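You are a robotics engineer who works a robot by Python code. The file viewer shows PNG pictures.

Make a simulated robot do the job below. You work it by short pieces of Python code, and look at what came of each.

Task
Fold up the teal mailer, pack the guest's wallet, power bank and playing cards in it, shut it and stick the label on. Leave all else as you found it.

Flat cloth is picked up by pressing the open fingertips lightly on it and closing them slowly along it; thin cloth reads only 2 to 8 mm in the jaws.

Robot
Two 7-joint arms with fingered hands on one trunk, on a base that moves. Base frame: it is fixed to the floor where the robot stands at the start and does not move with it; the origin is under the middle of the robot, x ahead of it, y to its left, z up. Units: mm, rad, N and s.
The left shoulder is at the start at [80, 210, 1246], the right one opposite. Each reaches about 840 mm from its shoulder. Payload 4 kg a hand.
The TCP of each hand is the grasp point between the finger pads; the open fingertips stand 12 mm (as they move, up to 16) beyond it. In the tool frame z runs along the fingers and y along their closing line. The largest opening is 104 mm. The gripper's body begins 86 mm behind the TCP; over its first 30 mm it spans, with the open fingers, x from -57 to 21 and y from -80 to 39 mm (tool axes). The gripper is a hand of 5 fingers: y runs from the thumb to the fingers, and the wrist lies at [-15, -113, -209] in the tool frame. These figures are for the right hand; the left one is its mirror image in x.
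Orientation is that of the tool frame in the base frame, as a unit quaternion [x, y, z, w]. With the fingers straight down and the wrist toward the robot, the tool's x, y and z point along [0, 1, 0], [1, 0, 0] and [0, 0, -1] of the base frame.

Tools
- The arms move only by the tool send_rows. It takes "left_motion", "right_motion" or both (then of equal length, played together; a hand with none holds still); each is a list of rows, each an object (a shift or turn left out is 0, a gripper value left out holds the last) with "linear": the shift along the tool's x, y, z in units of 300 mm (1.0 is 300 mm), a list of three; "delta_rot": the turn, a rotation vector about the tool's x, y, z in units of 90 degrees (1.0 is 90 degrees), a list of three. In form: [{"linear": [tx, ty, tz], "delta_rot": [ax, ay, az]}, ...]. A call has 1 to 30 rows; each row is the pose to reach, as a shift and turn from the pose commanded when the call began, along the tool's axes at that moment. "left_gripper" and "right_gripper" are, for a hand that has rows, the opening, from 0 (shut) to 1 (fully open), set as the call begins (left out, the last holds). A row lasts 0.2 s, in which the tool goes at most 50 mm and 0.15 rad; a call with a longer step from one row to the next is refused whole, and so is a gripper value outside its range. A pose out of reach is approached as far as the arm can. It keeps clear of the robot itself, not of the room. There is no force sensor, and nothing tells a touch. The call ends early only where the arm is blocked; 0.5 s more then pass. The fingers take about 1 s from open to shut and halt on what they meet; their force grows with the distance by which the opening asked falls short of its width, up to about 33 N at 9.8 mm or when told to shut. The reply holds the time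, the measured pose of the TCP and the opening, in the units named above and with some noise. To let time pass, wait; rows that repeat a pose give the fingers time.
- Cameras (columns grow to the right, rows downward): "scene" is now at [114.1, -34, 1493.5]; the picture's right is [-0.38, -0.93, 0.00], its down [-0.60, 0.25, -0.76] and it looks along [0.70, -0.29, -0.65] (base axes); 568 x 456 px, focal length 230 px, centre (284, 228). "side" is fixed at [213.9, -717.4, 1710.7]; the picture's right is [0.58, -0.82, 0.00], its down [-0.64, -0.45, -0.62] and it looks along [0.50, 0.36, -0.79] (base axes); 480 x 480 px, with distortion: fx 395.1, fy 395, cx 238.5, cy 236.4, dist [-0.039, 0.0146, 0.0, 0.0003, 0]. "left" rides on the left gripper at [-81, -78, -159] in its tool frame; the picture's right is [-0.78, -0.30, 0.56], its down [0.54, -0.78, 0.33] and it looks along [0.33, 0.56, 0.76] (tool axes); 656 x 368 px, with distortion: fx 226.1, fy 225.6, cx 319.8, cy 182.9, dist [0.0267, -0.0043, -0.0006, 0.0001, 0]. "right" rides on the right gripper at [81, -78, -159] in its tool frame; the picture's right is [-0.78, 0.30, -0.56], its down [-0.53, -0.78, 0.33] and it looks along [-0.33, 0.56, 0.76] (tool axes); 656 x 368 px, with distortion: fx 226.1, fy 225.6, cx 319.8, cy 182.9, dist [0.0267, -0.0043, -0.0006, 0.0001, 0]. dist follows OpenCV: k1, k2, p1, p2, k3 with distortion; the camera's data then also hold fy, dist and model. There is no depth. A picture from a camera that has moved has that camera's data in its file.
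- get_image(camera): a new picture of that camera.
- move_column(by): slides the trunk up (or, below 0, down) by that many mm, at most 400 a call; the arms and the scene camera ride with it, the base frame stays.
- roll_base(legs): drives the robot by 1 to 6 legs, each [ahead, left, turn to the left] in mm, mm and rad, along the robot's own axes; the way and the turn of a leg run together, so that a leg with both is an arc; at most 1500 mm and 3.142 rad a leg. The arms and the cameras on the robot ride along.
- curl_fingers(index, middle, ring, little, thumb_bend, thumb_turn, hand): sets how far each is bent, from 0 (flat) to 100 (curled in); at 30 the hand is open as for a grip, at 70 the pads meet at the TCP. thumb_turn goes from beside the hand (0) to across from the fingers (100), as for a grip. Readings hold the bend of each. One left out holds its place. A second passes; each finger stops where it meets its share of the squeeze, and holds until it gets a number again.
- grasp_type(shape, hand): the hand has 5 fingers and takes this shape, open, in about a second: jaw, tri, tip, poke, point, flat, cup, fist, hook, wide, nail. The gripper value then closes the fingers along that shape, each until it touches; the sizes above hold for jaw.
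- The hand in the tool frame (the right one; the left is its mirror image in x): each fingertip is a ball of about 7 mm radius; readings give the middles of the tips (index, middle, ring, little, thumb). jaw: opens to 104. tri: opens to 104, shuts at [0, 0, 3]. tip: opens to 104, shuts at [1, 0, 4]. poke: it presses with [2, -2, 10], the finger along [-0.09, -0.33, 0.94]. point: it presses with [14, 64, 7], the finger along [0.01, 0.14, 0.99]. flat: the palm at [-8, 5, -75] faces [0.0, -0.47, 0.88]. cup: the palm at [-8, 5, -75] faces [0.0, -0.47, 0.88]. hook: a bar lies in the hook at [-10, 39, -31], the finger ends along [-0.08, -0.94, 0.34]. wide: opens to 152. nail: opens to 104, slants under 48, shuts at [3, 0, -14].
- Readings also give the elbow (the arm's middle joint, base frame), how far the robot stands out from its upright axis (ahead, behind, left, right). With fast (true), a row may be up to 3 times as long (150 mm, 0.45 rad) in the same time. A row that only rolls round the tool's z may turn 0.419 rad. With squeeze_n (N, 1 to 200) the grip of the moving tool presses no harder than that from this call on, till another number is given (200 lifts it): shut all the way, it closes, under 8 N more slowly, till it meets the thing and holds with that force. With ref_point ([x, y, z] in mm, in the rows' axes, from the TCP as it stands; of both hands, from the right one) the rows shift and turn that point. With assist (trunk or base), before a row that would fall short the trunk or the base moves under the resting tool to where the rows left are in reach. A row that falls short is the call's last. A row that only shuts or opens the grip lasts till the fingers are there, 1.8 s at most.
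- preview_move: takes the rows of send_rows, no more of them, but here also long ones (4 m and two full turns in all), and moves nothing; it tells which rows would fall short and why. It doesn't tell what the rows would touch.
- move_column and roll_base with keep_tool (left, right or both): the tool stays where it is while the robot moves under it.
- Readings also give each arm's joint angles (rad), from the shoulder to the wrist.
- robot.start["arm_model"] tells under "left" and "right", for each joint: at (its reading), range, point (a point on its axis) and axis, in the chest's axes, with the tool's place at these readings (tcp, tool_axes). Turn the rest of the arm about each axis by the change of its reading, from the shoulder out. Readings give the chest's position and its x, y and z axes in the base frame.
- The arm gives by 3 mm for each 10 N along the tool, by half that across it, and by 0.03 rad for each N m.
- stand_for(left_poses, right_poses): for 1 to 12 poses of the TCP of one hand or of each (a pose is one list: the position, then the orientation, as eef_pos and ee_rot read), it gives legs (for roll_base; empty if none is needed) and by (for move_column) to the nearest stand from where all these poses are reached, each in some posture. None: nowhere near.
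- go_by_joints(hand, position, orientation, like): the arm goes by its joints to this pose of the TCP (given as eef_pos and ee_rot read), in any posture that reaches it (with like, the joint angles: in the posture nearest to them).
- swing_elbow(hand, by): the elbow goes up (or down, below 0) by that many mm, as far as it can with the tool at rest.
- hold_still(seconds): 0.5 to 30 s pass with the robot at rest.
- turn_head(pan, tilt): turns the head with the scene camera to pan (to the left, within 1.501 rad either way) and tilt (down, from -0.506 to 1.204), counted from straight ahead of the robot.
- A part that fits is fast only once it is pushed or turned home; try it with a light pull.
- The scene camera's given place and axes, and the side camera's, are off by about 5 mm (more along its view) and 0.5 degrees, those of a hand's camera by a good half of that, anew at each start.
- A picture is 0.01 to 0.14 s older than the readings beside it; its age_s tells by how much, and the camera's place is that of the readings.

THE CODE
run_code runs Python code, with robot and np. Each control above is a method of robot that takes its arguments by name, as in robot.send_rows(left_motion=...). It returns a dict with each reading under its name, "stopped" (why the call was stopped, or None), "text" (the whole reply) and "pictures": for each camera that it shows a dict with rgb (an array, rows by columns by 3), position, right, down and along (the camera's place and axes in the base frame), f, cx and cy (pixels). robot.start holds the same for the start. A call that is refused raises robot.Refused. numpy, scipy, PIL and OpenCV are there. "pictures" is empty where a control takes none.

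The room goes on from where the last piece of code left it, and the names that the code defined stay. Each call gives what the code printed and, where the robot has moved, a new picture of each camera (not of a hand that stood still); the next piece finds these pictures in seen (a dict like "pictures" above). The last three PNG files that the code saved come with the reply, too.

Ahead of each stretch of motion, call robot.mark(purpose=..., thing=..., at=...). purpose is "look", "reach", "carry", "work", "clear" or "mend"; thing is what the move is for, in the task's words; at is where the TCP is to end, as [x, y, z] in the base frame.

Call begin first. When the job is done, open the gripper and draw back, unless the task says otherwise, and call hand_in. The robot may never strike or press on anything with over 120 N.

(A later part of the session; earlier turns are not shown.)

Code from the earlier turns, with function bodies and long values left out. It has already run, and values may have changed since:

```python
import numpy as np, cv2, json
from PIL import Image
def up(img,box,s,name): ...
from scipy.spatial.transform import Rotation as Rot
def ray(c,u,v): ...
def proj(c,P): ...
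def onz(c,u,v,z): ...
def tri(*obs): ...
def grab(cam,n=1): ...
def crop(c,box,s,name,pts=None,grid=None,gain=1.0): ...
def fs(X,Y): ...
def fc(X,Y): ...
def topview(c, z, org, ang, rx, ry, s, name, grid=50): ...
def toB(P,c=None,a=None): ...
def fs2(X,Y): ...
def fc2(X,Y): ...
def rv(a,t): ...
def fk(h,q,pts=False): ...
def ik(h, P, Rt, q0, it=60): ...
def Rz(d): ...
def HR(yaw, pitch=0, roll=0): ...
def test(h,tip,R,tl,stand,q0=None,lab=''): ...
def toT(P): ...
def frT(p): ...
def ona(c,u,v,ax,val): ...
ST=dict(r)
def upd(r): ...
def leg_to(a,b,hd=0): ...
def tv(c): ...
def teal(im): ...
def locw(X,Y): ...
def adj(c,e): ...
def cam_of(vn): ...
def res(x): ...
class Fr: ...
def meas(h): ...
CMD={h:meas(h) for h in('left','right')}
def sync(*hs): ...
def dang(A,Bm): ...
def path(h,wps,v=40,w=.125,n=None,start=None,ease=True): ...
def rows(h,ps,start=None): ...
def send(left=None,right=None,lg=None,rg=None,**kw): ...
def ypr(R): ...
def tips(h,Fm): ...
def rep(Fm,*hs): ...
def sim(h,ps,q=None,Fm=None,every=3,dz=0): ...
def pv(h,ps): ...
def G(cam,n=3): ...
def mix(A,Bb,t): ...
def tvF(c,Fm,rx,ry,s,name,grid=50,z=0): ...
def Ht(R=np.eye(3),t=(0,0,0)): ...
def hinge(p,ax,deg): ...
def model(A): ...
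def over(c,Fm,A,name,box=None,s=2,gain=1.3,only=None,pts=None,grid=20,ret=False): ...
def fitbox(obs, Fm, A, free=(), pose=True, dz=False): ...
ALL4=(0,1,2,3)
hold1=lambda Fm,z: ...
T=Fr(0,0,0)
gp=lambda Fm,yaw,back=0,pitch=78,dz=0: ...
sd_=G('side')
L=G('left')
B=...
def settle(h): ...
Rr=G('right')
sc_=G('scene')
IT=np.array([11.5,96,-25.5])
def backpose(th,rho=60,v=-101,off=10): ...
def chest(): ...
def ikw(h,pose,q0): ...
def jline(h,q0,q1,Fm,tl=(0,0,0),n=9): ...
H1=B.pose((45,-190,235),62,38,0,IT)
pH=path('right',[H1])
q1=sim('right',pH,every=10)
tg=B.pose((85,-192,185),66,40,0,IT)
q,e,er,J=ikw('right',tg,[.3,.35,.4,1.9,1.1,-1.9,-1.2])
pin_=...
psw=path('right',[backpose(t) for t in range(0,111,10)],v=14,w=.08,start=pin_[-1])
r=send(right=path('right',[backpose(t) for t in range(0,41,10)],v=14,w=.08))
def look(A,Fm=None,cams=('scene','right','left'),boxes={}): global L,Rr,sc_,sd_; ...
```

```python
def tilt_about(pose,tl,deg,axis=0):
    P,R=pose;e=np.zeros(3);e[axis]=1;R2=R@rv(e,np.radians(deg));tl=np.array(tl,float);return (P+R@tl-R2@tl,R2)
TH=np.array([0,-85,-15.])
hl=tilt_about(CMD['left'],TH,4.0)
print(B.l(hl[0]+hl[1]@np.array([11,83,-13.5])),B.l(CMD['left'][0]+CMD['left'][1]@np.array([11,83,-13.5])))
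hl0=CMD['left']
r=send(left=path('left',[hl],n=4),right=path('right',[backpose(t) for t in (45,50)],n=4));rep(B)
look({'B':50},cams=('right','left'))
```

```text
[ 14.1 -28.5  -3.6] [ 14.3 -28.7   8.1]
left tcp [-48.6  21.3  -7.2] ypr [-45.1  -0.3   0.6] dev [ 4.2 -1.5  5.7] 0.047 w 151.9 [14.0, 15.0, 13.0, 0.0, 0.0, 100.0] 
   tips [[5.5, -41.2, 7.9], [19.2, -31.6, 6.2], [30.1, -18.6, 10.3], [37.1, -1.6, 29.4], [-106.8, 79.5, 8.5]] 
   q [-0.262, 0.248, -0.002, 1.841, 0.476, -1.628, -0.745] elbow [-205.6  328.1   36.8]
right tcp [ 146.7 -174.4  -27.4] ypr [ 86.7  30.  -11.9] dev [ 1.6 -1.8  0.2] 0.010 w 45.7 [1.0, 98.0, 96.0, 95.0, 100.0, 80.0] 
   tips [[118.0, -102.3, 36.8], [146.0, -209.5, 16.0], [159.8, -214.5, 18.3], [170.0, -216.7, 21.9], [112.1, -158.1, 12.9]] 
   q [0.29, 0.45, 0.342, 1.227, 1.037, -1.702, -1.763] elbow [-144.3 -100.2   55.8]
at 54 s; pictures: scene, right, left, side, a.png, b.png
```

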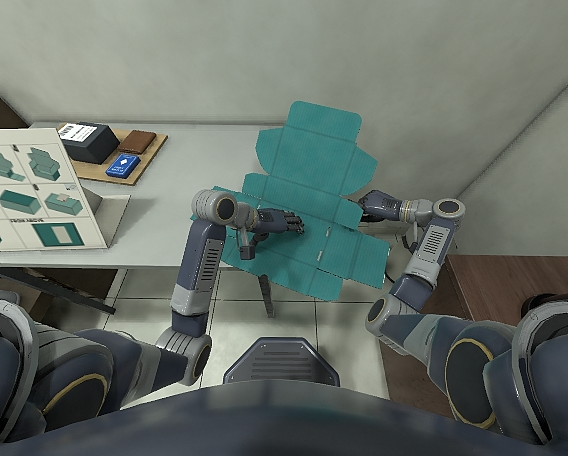

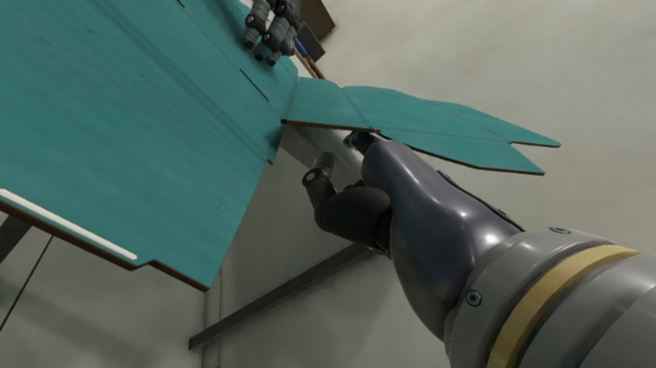

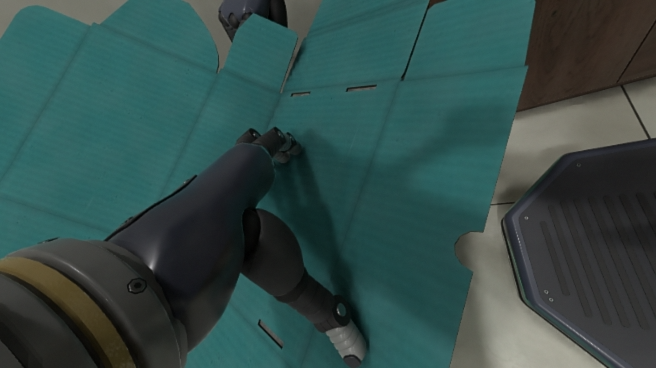

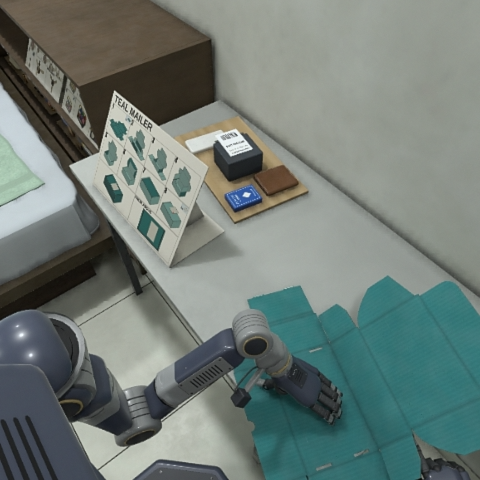

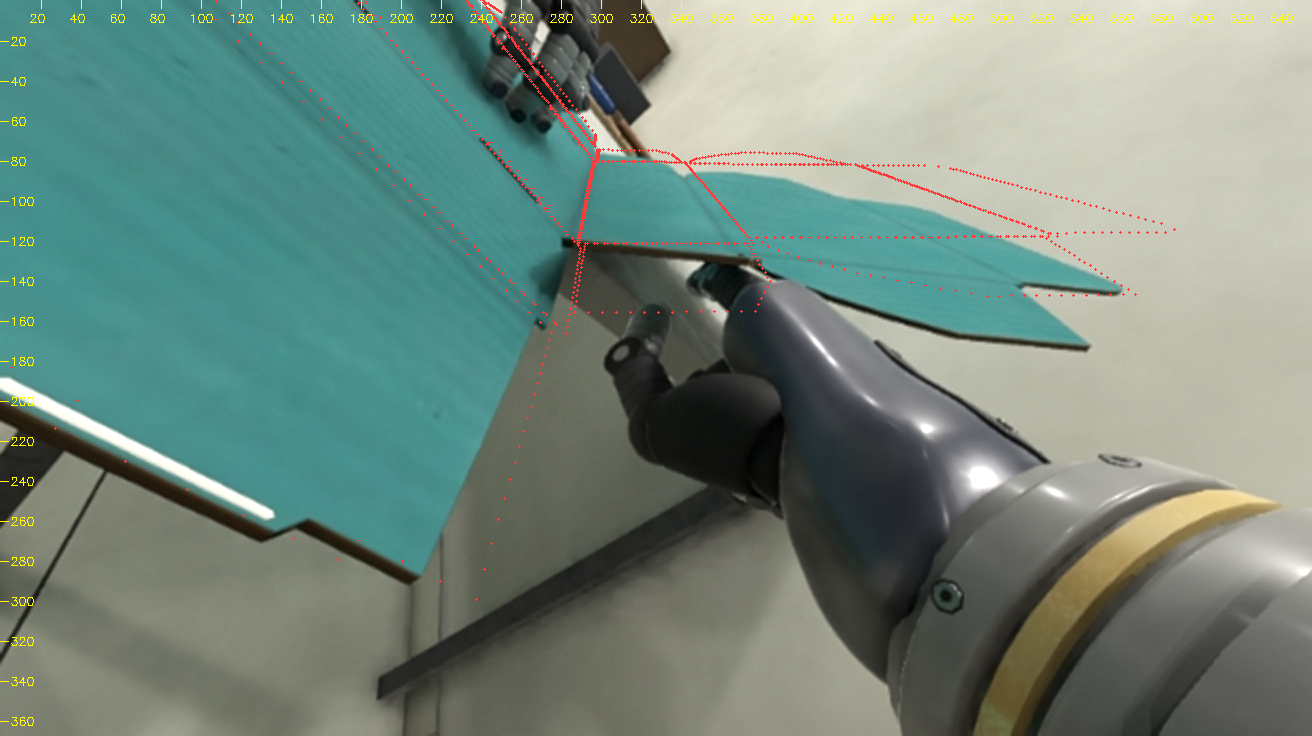

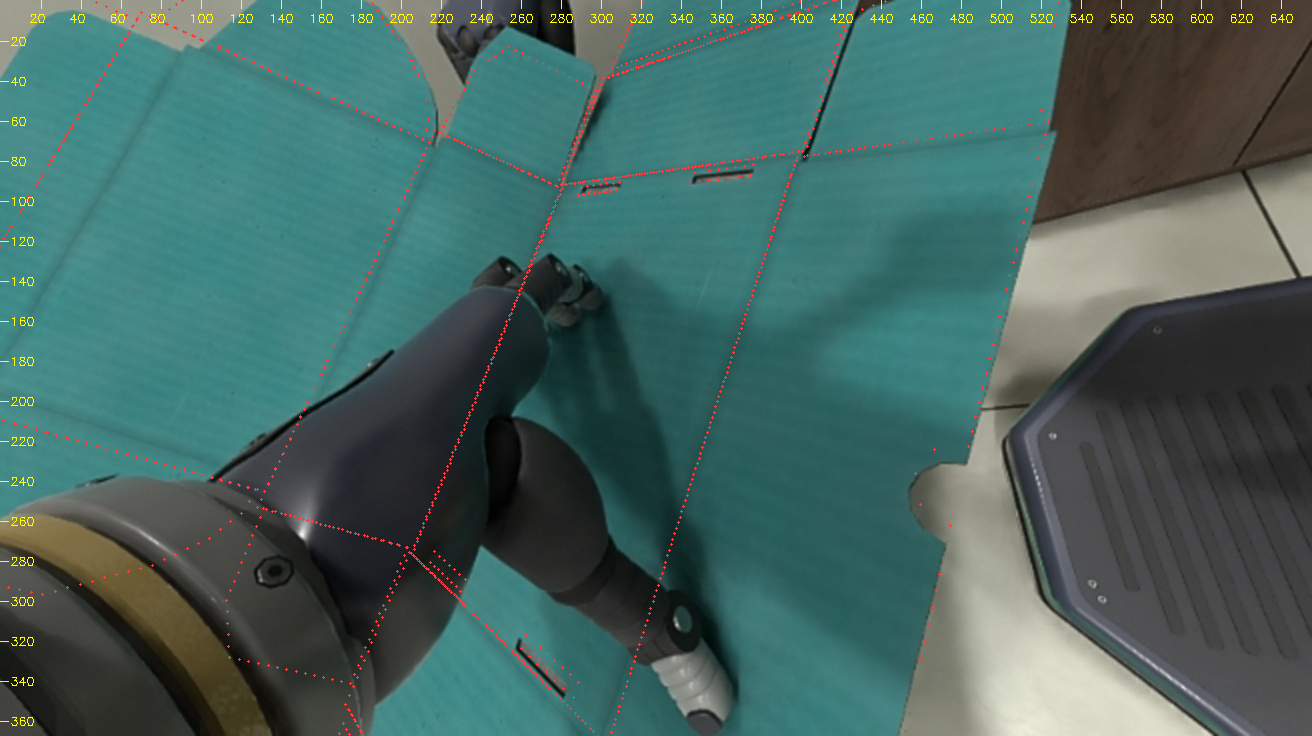

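```python
def backpose(th,rho=60,v=-101,off=10):
    t=np.radians(th);p=(76.5+rho*np.cos(t)+off*np.sin(t),v,-1+rho*np.sin(t)-off*np.cos(t))
    return B.pose(p,np.interp(th,[50,80,110],[87,95,96]),np.interp(th,[0,60,110,130],[30,30,16,12]),-np.interp(th,[0,20,90],[0,0,28]),IT)
ps=path('right',[backpose(t) for t in range(55,116,10)],v=12,w=.08);sim('right',ps)
r=send(right=ps);rep(B)
look({'B':108,'eBR':20},cams=('right','left','side'))
```

```text
0 err 0 0.00 [0.29, 0.46, 0.34, 1.23, 1.04, -1.71, -1.8] el [-143. -105.   56.] wr [ 101. -274.  102.]
3 err 0 0.00 [0.28, 0.42, 0.3, 1.41, 1.01, -1.75, -1.87] el [-152. -102.   53.] wr [  87. -261.  144.]
6 err 0 0.00 [0.25, 0.31, 0.28, 1.66, 0.94, -1.74, -1.8] el [-182.  -92.   42.] wr [  47. -234.  176.]
7 err 0 0.00 [0.25, 0.3, 0.28, 1.7, 0.93, -1.74, -1.79] el [-187.  -91.   41.] wr [  41. -230.  179.]
left tcp [-48.9  21.3  -5.3] ypr [-45.4   0.1   0.7] dev [ 3.9 -1.5  7.6] 0.053 w 151.8 [14.0, 17.0, 13.0, 0.0, 0.0, 100.0] 
   tips [[4.9, -41.4, 10.3], [16.4, -29.7, 8.0], [29.5, -18.8, 12.8], [36.5, -1.8, 31.8], [-107.0, 79.8, 9.9]] 
   q [-0.262, 0.25, -0.002, 1.841, 0.482, -1.63, -0.749] elbow [-205.6  328.1   36.8]
right tcp [ 104.1 -182.1   23.1] ypr [ 94.8  15.8 -27.8] dev [1.7 1.1 3.8] 0.019 w 51.7 [0.0, 98.0, 96.0, 95.0, 100.0, 80.0] 
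   tips [[52.5, -97.3, 67.6], [92.2, -206.8, 71.7], [104.9, -210.0, 78.7], [113.7, -210.5, 85.2], [59.3, -160.5, 47.8]] 
   q [0.253, 0.291, 0.278, 1.703, 0.939, -1.738, -1.773] elbow [-185.5  -90.9   42.8]
at 56 s; pictures: scene, right, side, a.png, b.png, c.png
```

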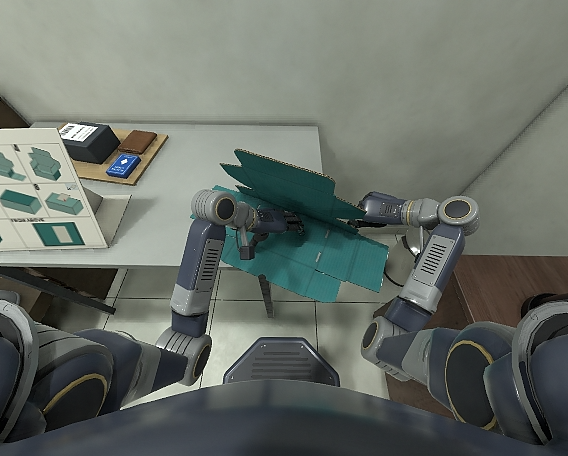

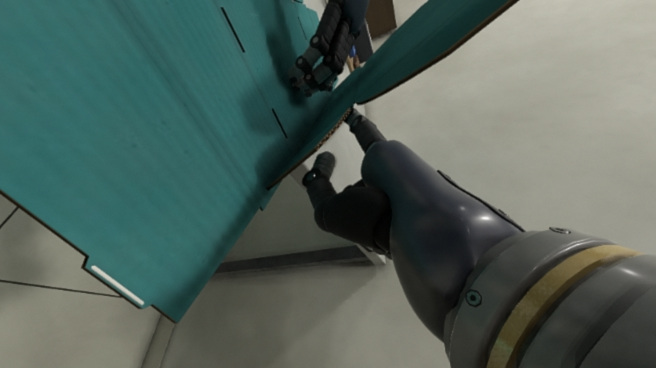

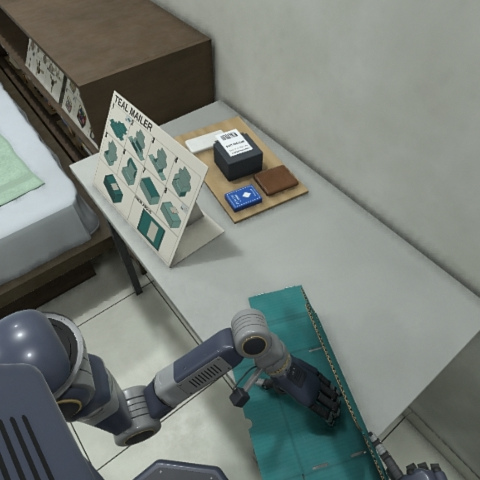

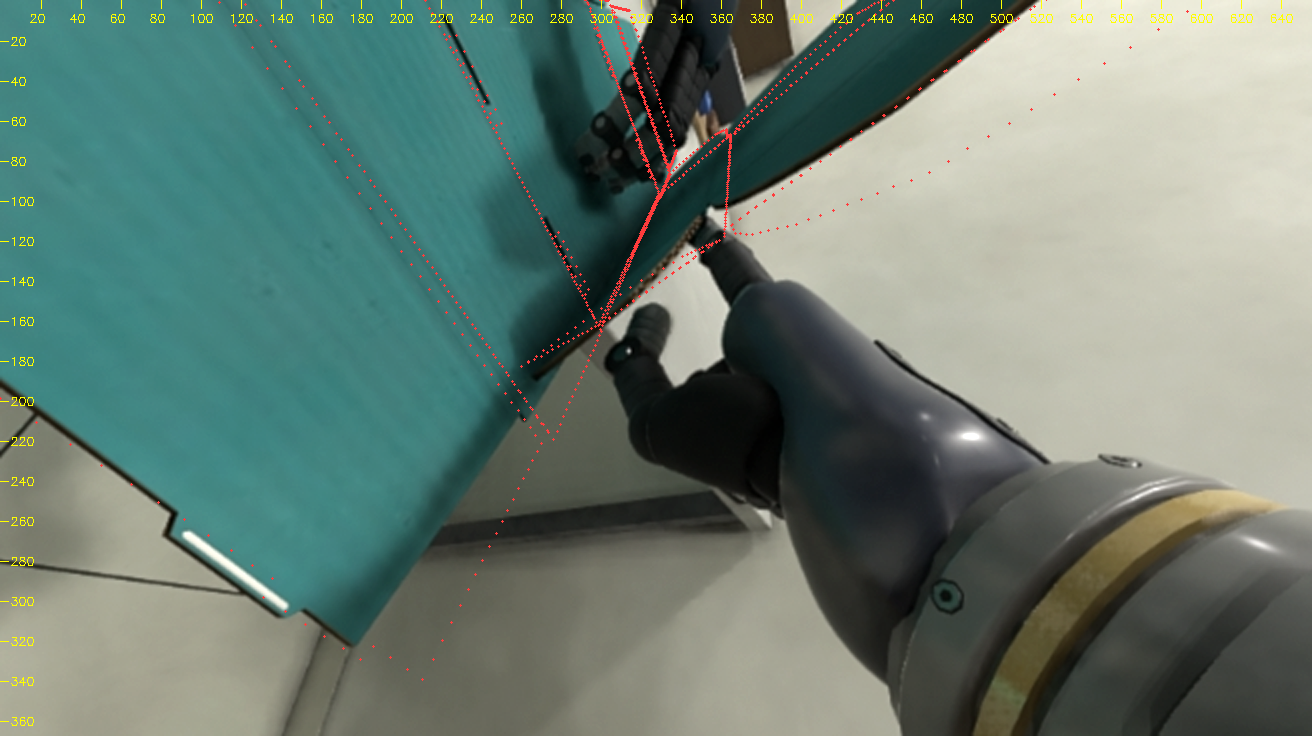

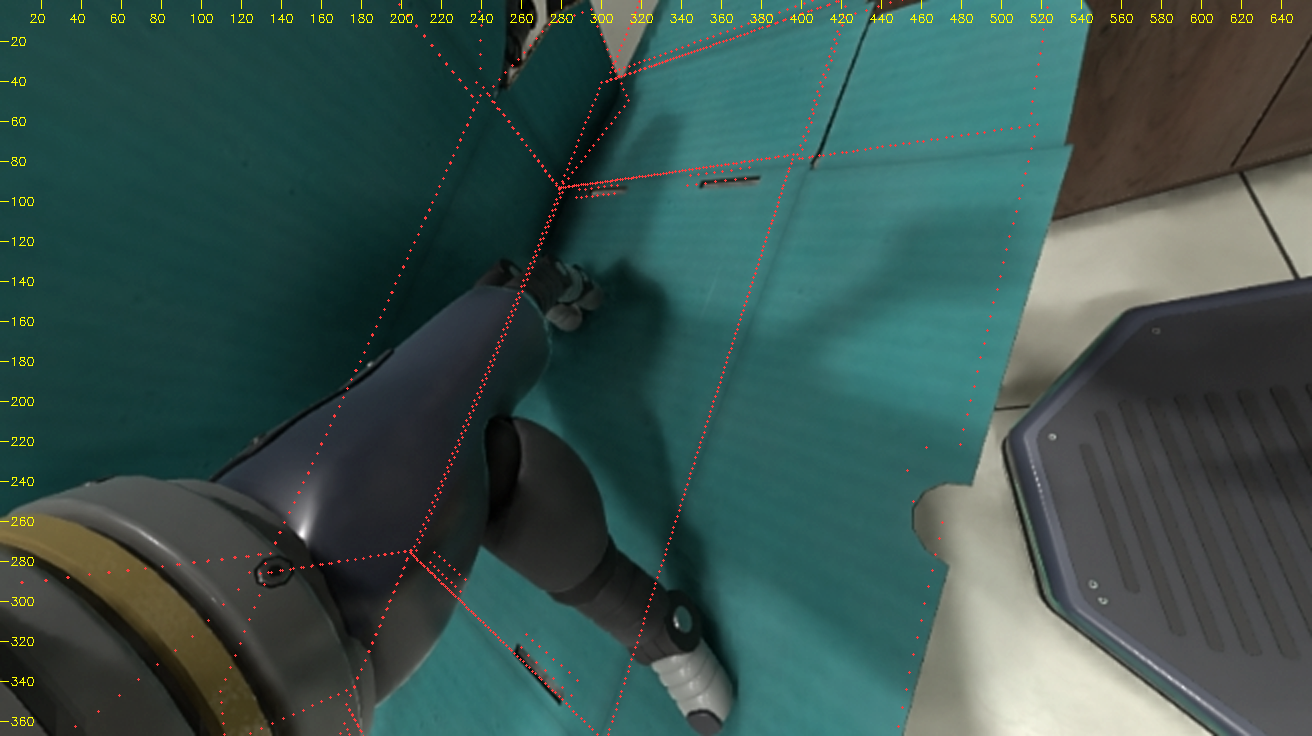

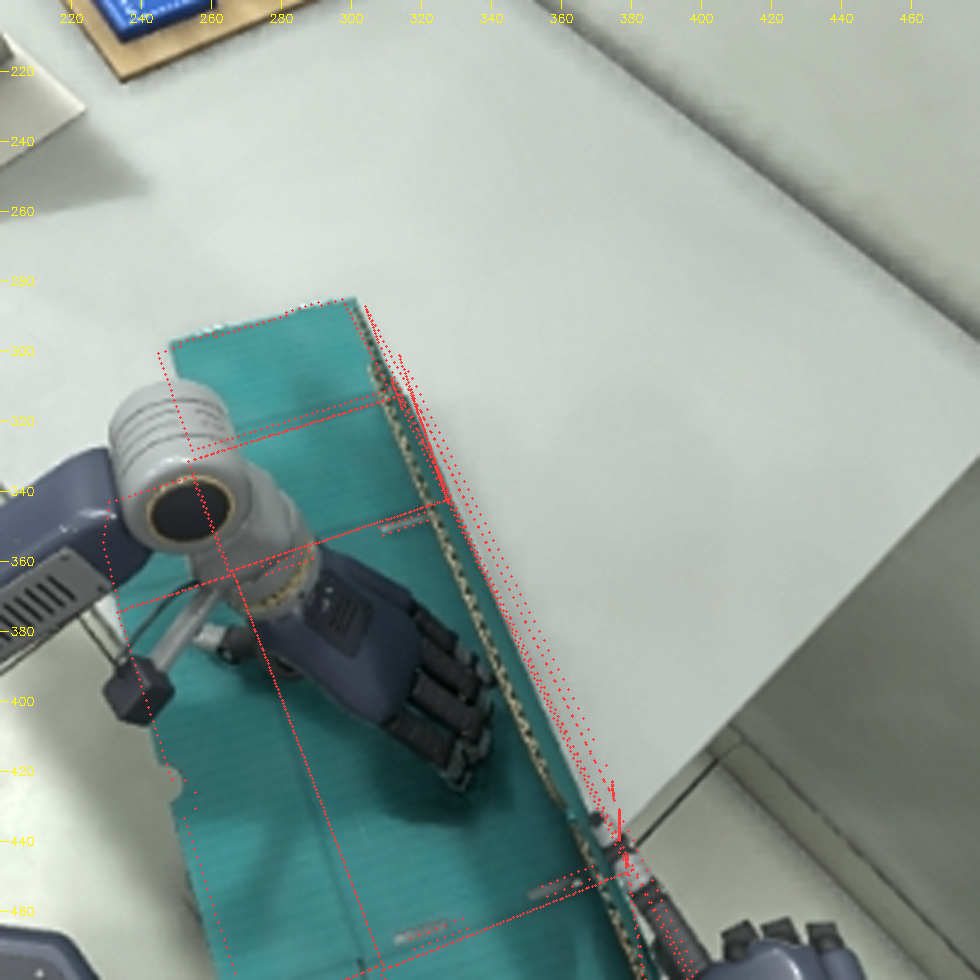

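```python
ps=path('right',[backpose(t) for t in (105,95,85,75)],v=14,w=.08)
r=send(right=ps);rep(B)
look({'B':90},cams=('right','left','side'))
```

```text
left tcp [-49.3  21.5  -5.8] ypr [-45.4  -0.2   0.6] dev [ 3.5 -1.3  7.1] 0.049 w 151.9 [14.0, 16.0, 13.0, 0.0, 0.0, 100.0] 
   tips [[4.5, -41.2, 9.5], [16.2, -30.1, 7.4], [29.2, -18.7, 11.9], [36.3, -1.6, 30.9], [-107.3, 80.0, 9.8]] 
   q [-0.262, 0.248, -0.002, 1.841, 0.48, -1.632, -0.749] elbow [-205.6  328.1   36.8]
right tcp [ 140.5 -174.2   -1. ] ypr [ 93.2  26.3 -22.1] dev [-0.9 -0.2  0.3] 0.009 w 53.4 [0.0, 98.0, 96.0, 95.0, 100.0, 80.0] 
   tips [[101.1, -100.0, 63.3], [135.2, -206.8, 44.0], [148.7, -210.3, 49.0], [158.2, -211.3, 54.4], [99.4, -160.1, 32.4]] 
   q [0.295, 0.442, 0.305, 1.347, 1.03, -1.751, -1.862] elbow [-145.3 -104.2   54.4]
at 58 s; pictures: scene, right, side, a.png, b.png, c.png
```

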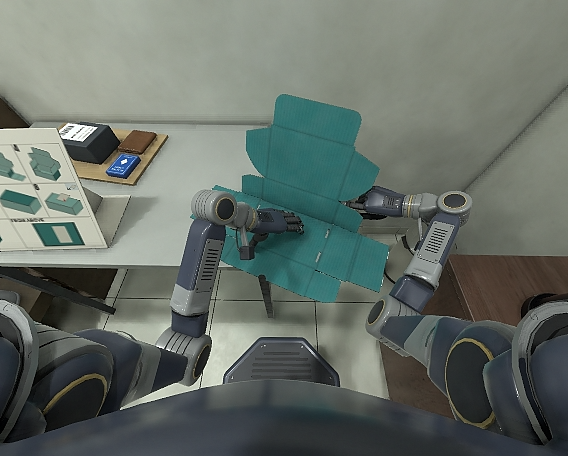

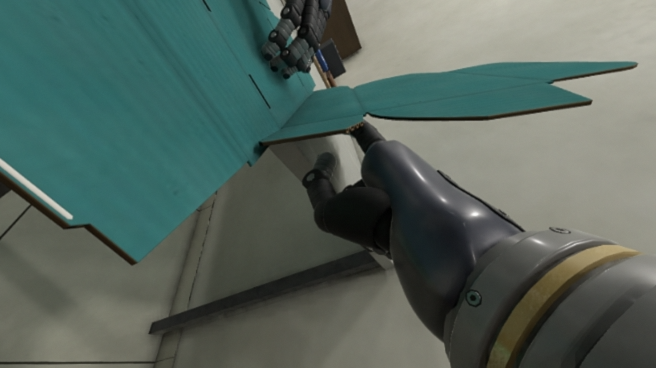

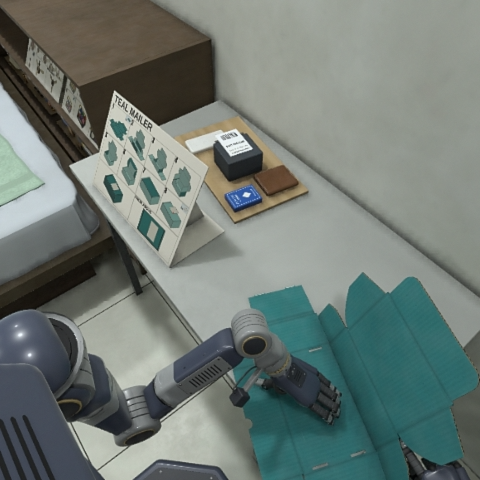

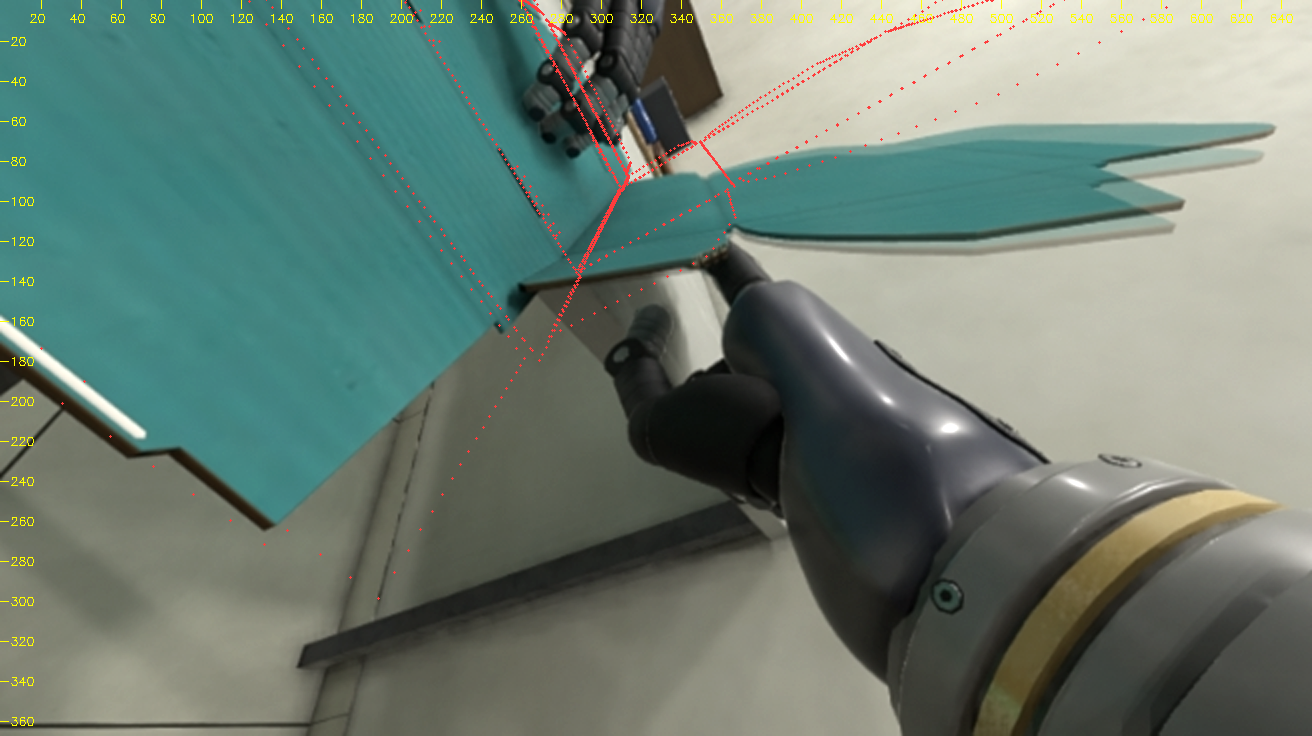

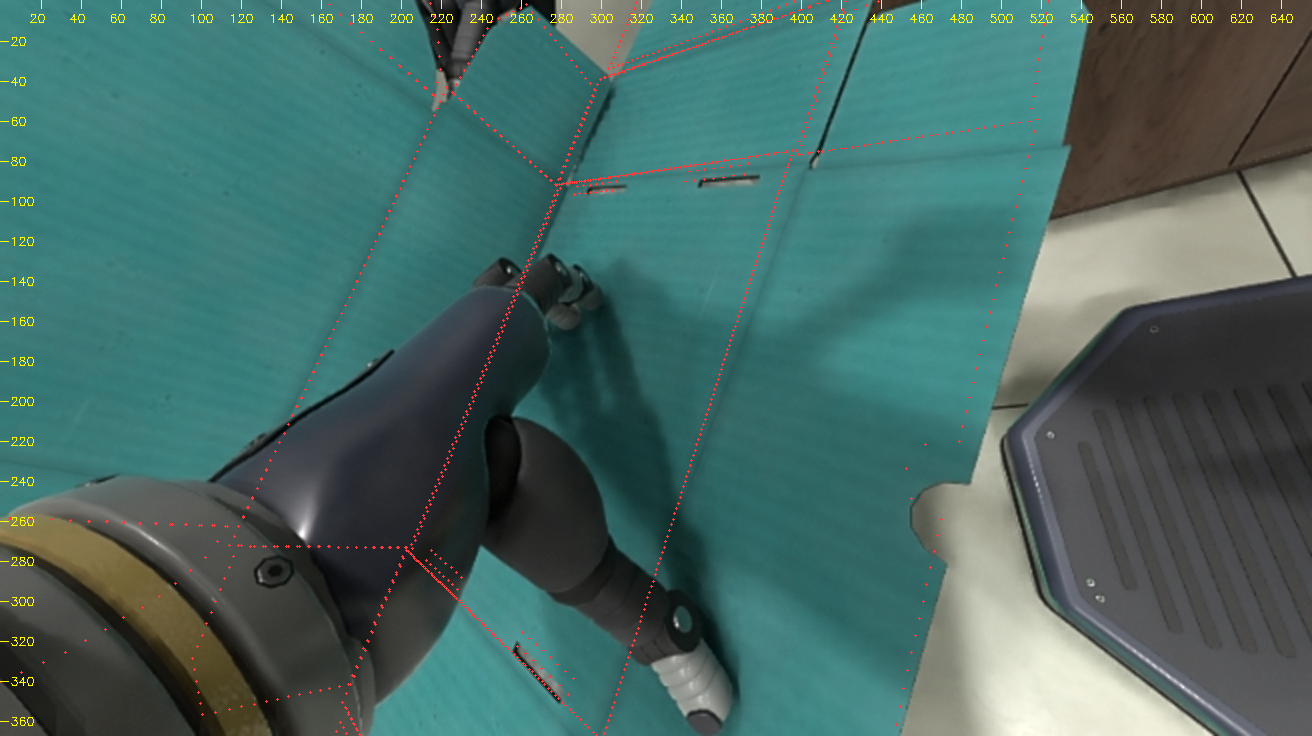

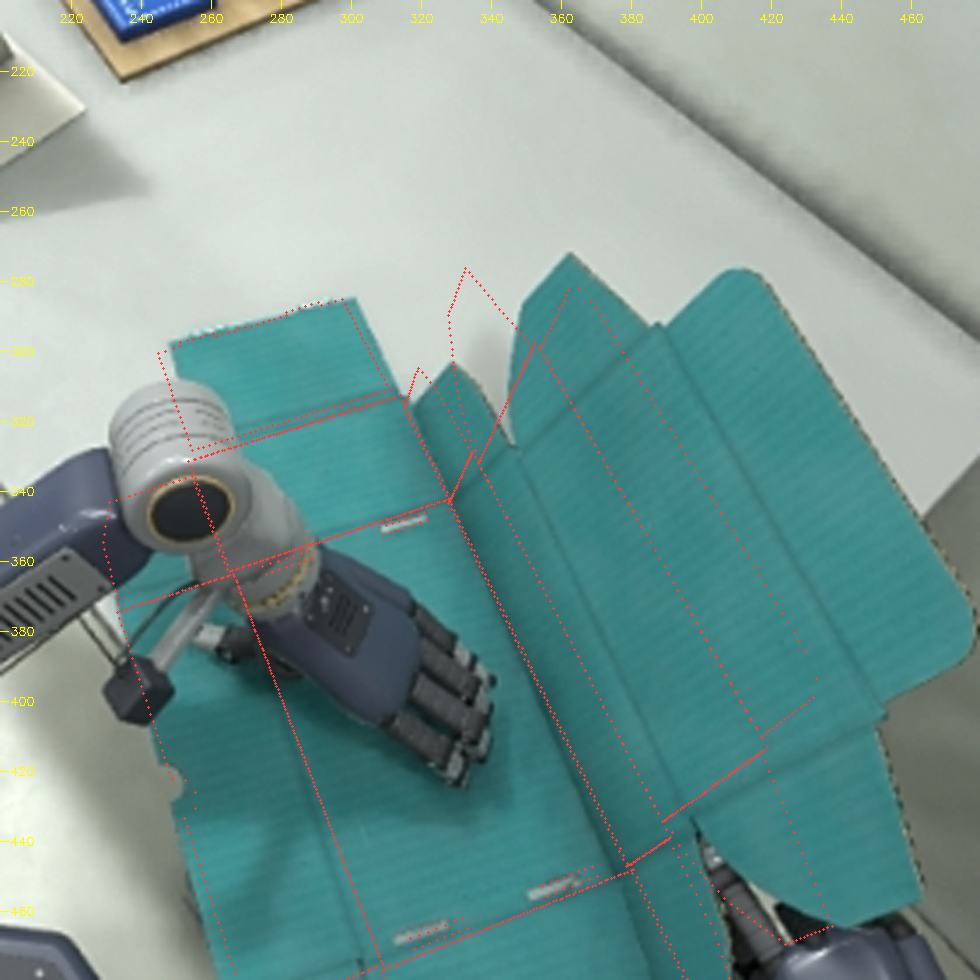

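```python
B,_=fitbox([(L,(302.5,94.5),'slotR1',ALL4),(L,(364,90),'slotR-1',ALL4),(L,(268,336),'slotL-1',ALL4),(L,(534.5,72),'F',1),(L,(485,241.5),'F',2),(L,(472.5,282.5),'F',6),(sd_,(301,284.5),'iL',10),(sd_,(248,297.5),'iL',1)],B,{},free=['F'])
Bold=Fr(113.5,120,-20);Bnew=B;B=Bold
r=send(right=path('right',[backpose(t) for t in (65,55)],v=10,w=.08));B=Bnew
rep(B,'right')
look({'B':65,'lid':-5,'eBR':15},cams=('right','side'))
```

```text
Fr(111.1,124.6,-22.8) z -0.0 {'F': np.float64(0.1)} res [-0.6, -0.3, -0.0, 0.3, -0.0, 0.1, 0.8, 0.2, -0.8, 0.1, 0.2, -0.6, -0.2, -0.4, -0.5, -0.3]
right tcp [ 157.5 -168.3  -22.1] ypr [ 90.7  29.9 -13.9] dev [ 0.2 -0.   0.7] 0.007 w 52.4 [0.0, 98.0, 96.0, 95.0, 100.0, 80.0] 
   tips [[115.4, -96.7, 50.7], [157.8, -203.4, 21.4], [171.8, -207.4, 24.1], [182.0, -208.9, 28.1], [122.0, -155.3, 17.6]] 
   q [0.293, 0.447, 0.332, 1.239, 1.049, -1.707, -1.791] elbow [-144.6 -101.    53.4]
at 59 s; pictures: scene, right, side, a.png, b.png
```

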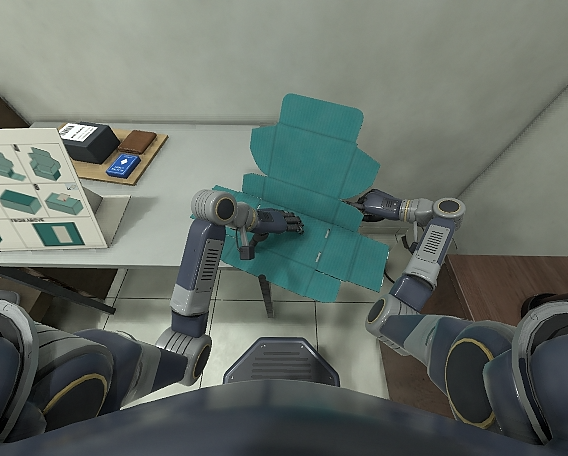

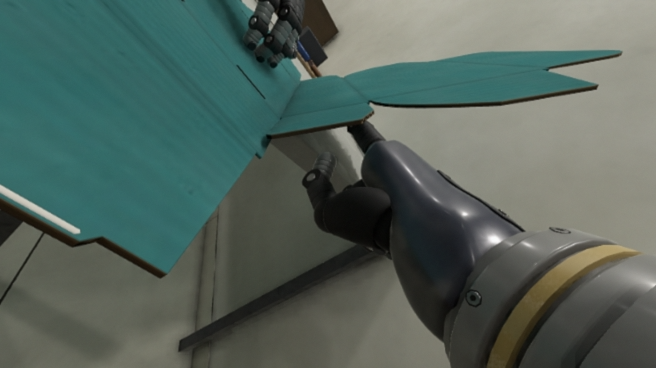

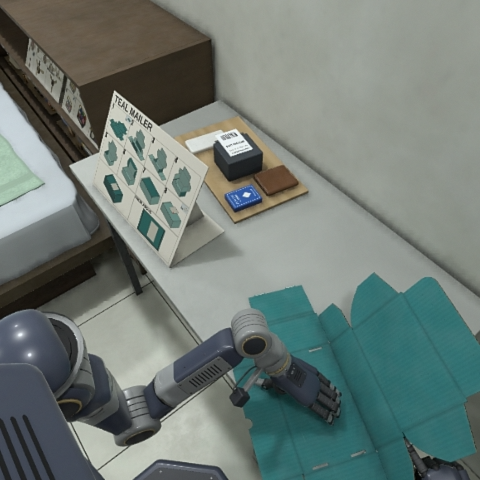

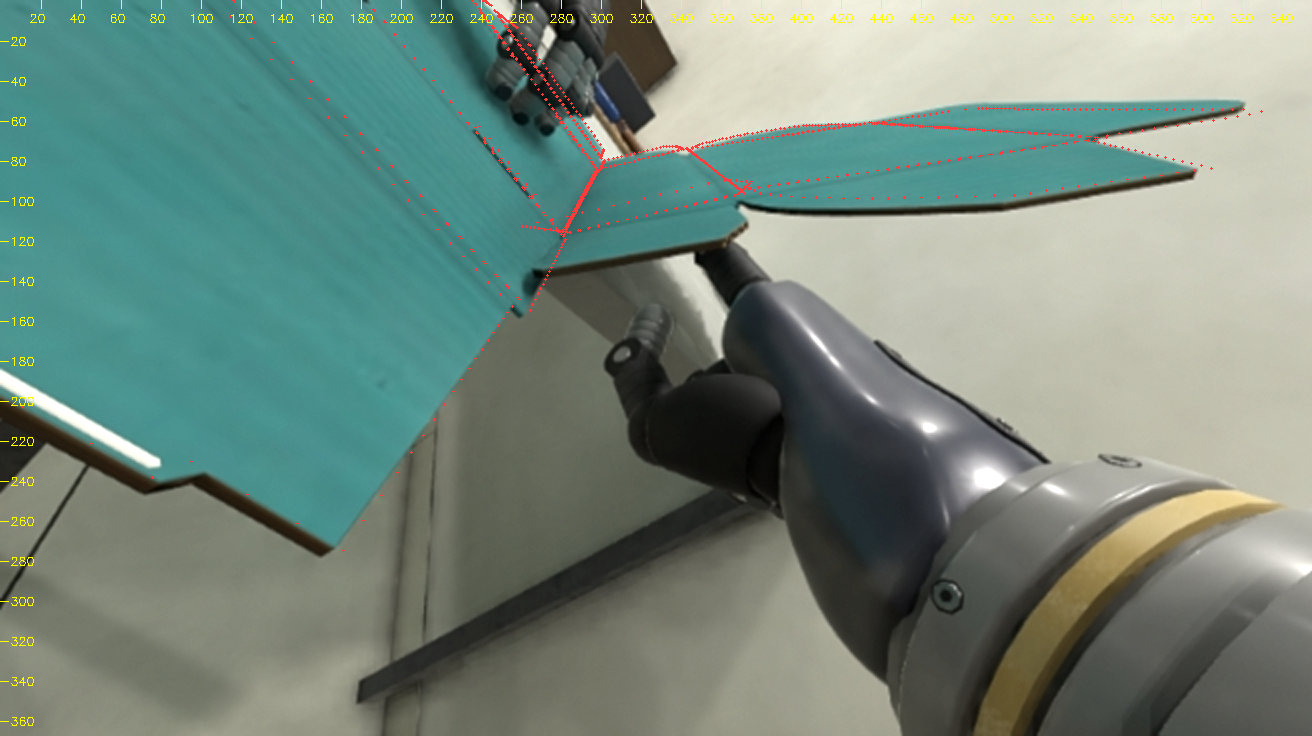

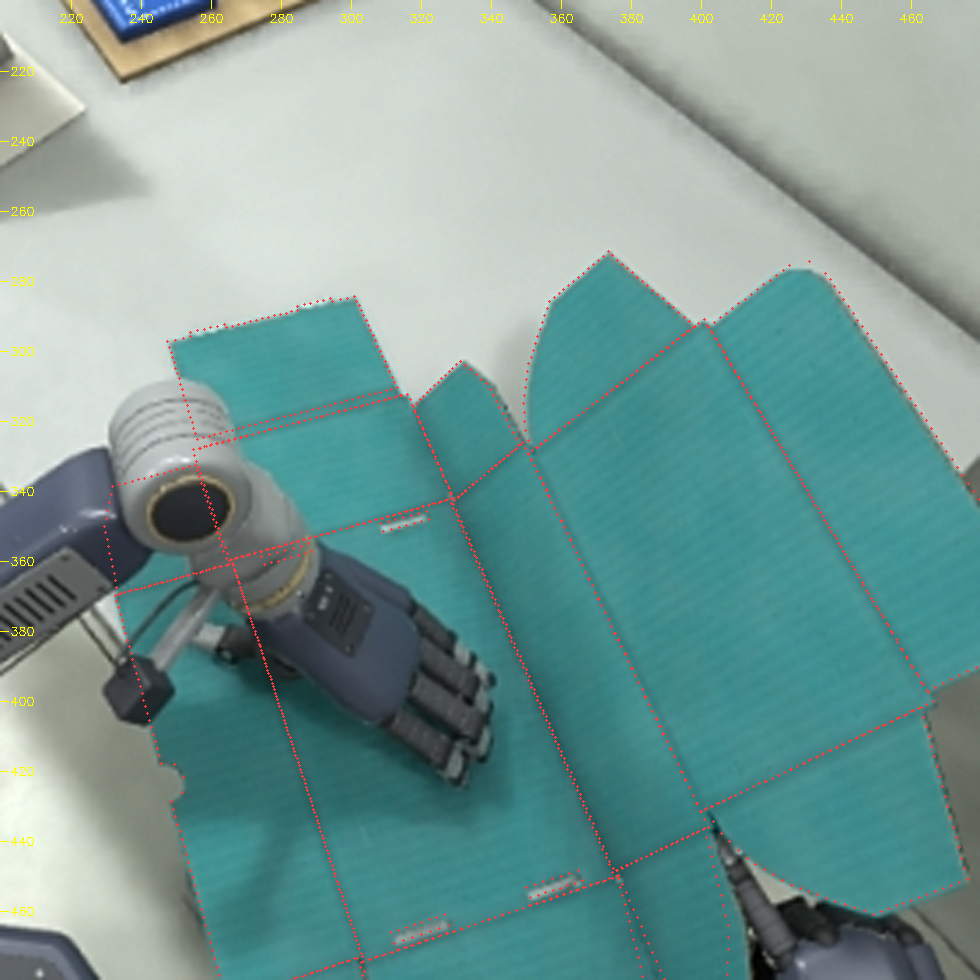

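```python
MCP=np.array([[9,28,-68],[-10,29,-68],[-27,27,-71],[-44,23,-80.]]);FL=[80,81,79,68]
def spheres(h,tp=None):
    m=np.array([-1,1,1.]) if h=='left' else np.ones(3)
    tp=np.array(ST[h+'_fingertips'] if tp is None else tp,float)*m;S_=[]
    def seg(a,b,r0,r1,nm,n=4):
        for t in np.linspace(0,1,n): S_.append((a+(b-a)*t,r0+(r1-r0)*t,nm))
    for i,nm in enumerate(['idx','mid','ring','lit']):
        a,b=MCP[i],tp[i];d=np.linalg.norm(b-a);e=(b-a)/d;n=np.cross([-1,0,0],e);n/=np.linalg.norm(n)
        l1=FL[i]*.52;l2=FL[i]*.48*(1 if d>60 else .8)
        x=np.clip((d*d+l1*l1-l2*l2)/(2*d),-l1,l1) if d<l1+l2 else d*.52
        pip=a+e*x+n*np.sqrt(max(l1*l1-x*x,0) if d<l1+l2 else 0)
        seg(a,pip,11,10,nm+'P');seg(pip,b,9.5,7.5,nm+'D',5)
    a,b=np.array([4,-42,-113.]),tp[4];d=np.linalg.norm(b-a);e=(b-a)/d;n=np.cross([1,0,0],e);n/=np.linalg.norm(n)
    k=a+e*d*.55+n*8;seg(a,k,19,14,'thM');seg(k,b,12,8.5,'thD',5)
    for x in(-41,-25,-9,7): seg(np.array([x,20,-79.]),np.array([x*.6-6,-42,-126.]),16,21,'palm')
    S_+=[(np.array([-15,-66,-146.]),38,'flange'),(np.array([-15,-90,-178.]),42,'flange'),(np.array([-35,-113,-209.]),48,'wrist'),(np.array([5,-113,-209.]),48,'wrist'),(np.array([84,-85,-168.]),24,'cam'),(np.array([45,-88,-172.]),10,'cam')]
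    return np.array([s[0]*m for s in S_]),np.array([s[1] for s in S_]),[s[2] for s in S_]
def pdist(X,Pl):
    n=np.zeros(3)
    for i in range(len(Pl)): n+=np.cross(Pl[i],Pl[(i+1)%len(Pl)])
    n/=np.linalg.norm(n);e1=Pl[1]-Pl[0];e1/=np.linalg.norm(e1);e2=np.cross(n,e1)
    Q2=((Pl-Pl[0])@np.array([e1,e2]).T).astype(np.float32);D=X-Pl[0];hh=D@n
    o=np.array([max(0,-cv2.pointPolygonTest(Q2,(float(x),float(y)),True)) for x,y in D@np.array([e1,e2]).T])
    return np.hypot(o,hh)-1.2
def clear(h,pose,Fm,A,tp=None,lim=4,lab='',skip=(),other=None):
    C,Rd,nm=spheres(h,tp);W=pose[0]+C@pose[1].T;X=Fm.l(W);out={}
    for n,Pl in model(A).items():
        if n.startswith('slot') or n in skip: continue
        d=pdist(X,Pl)-Rd
        for j in np.where(d<lim)[0]: out[nm[j]+':'+n]=min(out.get(nm[j]+':'+n,99),round(float(d[j])))
    Xt=T.l(W);d=np.hypot(np.hypot(np.maximum(-Xt[:,0],0),np.maximum(-Xt[:,1],0)),np.maximum(np.maximum(Xt[:,2]+2.5,-Xt[:,2]-25),0))-Rd
    for j in np.where(d<lim-3)[0]: out[nm[j]+':table']=min(out.get(nm[j]+':table',99),round(float(d[j])))
    if other is not None:
        oh='left' if h=='right' else 'right';C2,R2,n2=spheres(oh,other[1]);W2=other[0][0]+C2@other[0][1].T
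        d=np.linalg.norm(W[:,None]-W2[None],axis=2)-Rd[:,None]-R2[None];i,j=np.unravel_index(d.argmin(),d.shape)
        if d[i,j]<30: out[nm[i]+':other '+n2[j]]=round(float(d[i,j]))
    print(lab,out)
for h,c in(('left',Rr),('right',sd_)):
    C,Rd,nm=spheres(h);P,R=meas(h)
sc_=G('scene');sd_=G('side')
def drawhand(c,h,name,box,s):
    im=over(c,B,None,None,box=box,s=s,ret=True);C,Rd,nm=spheres(h);P,R=meas(h);W=P+C@R.T
    for p,w,r_ in zip(proj(c,W),W,Rd):
        cv2.circle(im,(int((p[0]-box[0]+.5)*s),int((p[1]-box[1]+.5)*s)),int(r_*c['f']/((w-c['position'])@c['along'])*s),(255,80,80),1)
    Image.fromarray(im).save(name)
drawhand(sd_,'left','a.png',(210,290,370,450),6);drawhand(sc_,'right','b.png',(330,170,480,280),8);drawhand(sc_,'left','c.png',(180,170,330,280),8)
```

```text
at 59 s; pictures: a.png, b.png, c.png
```

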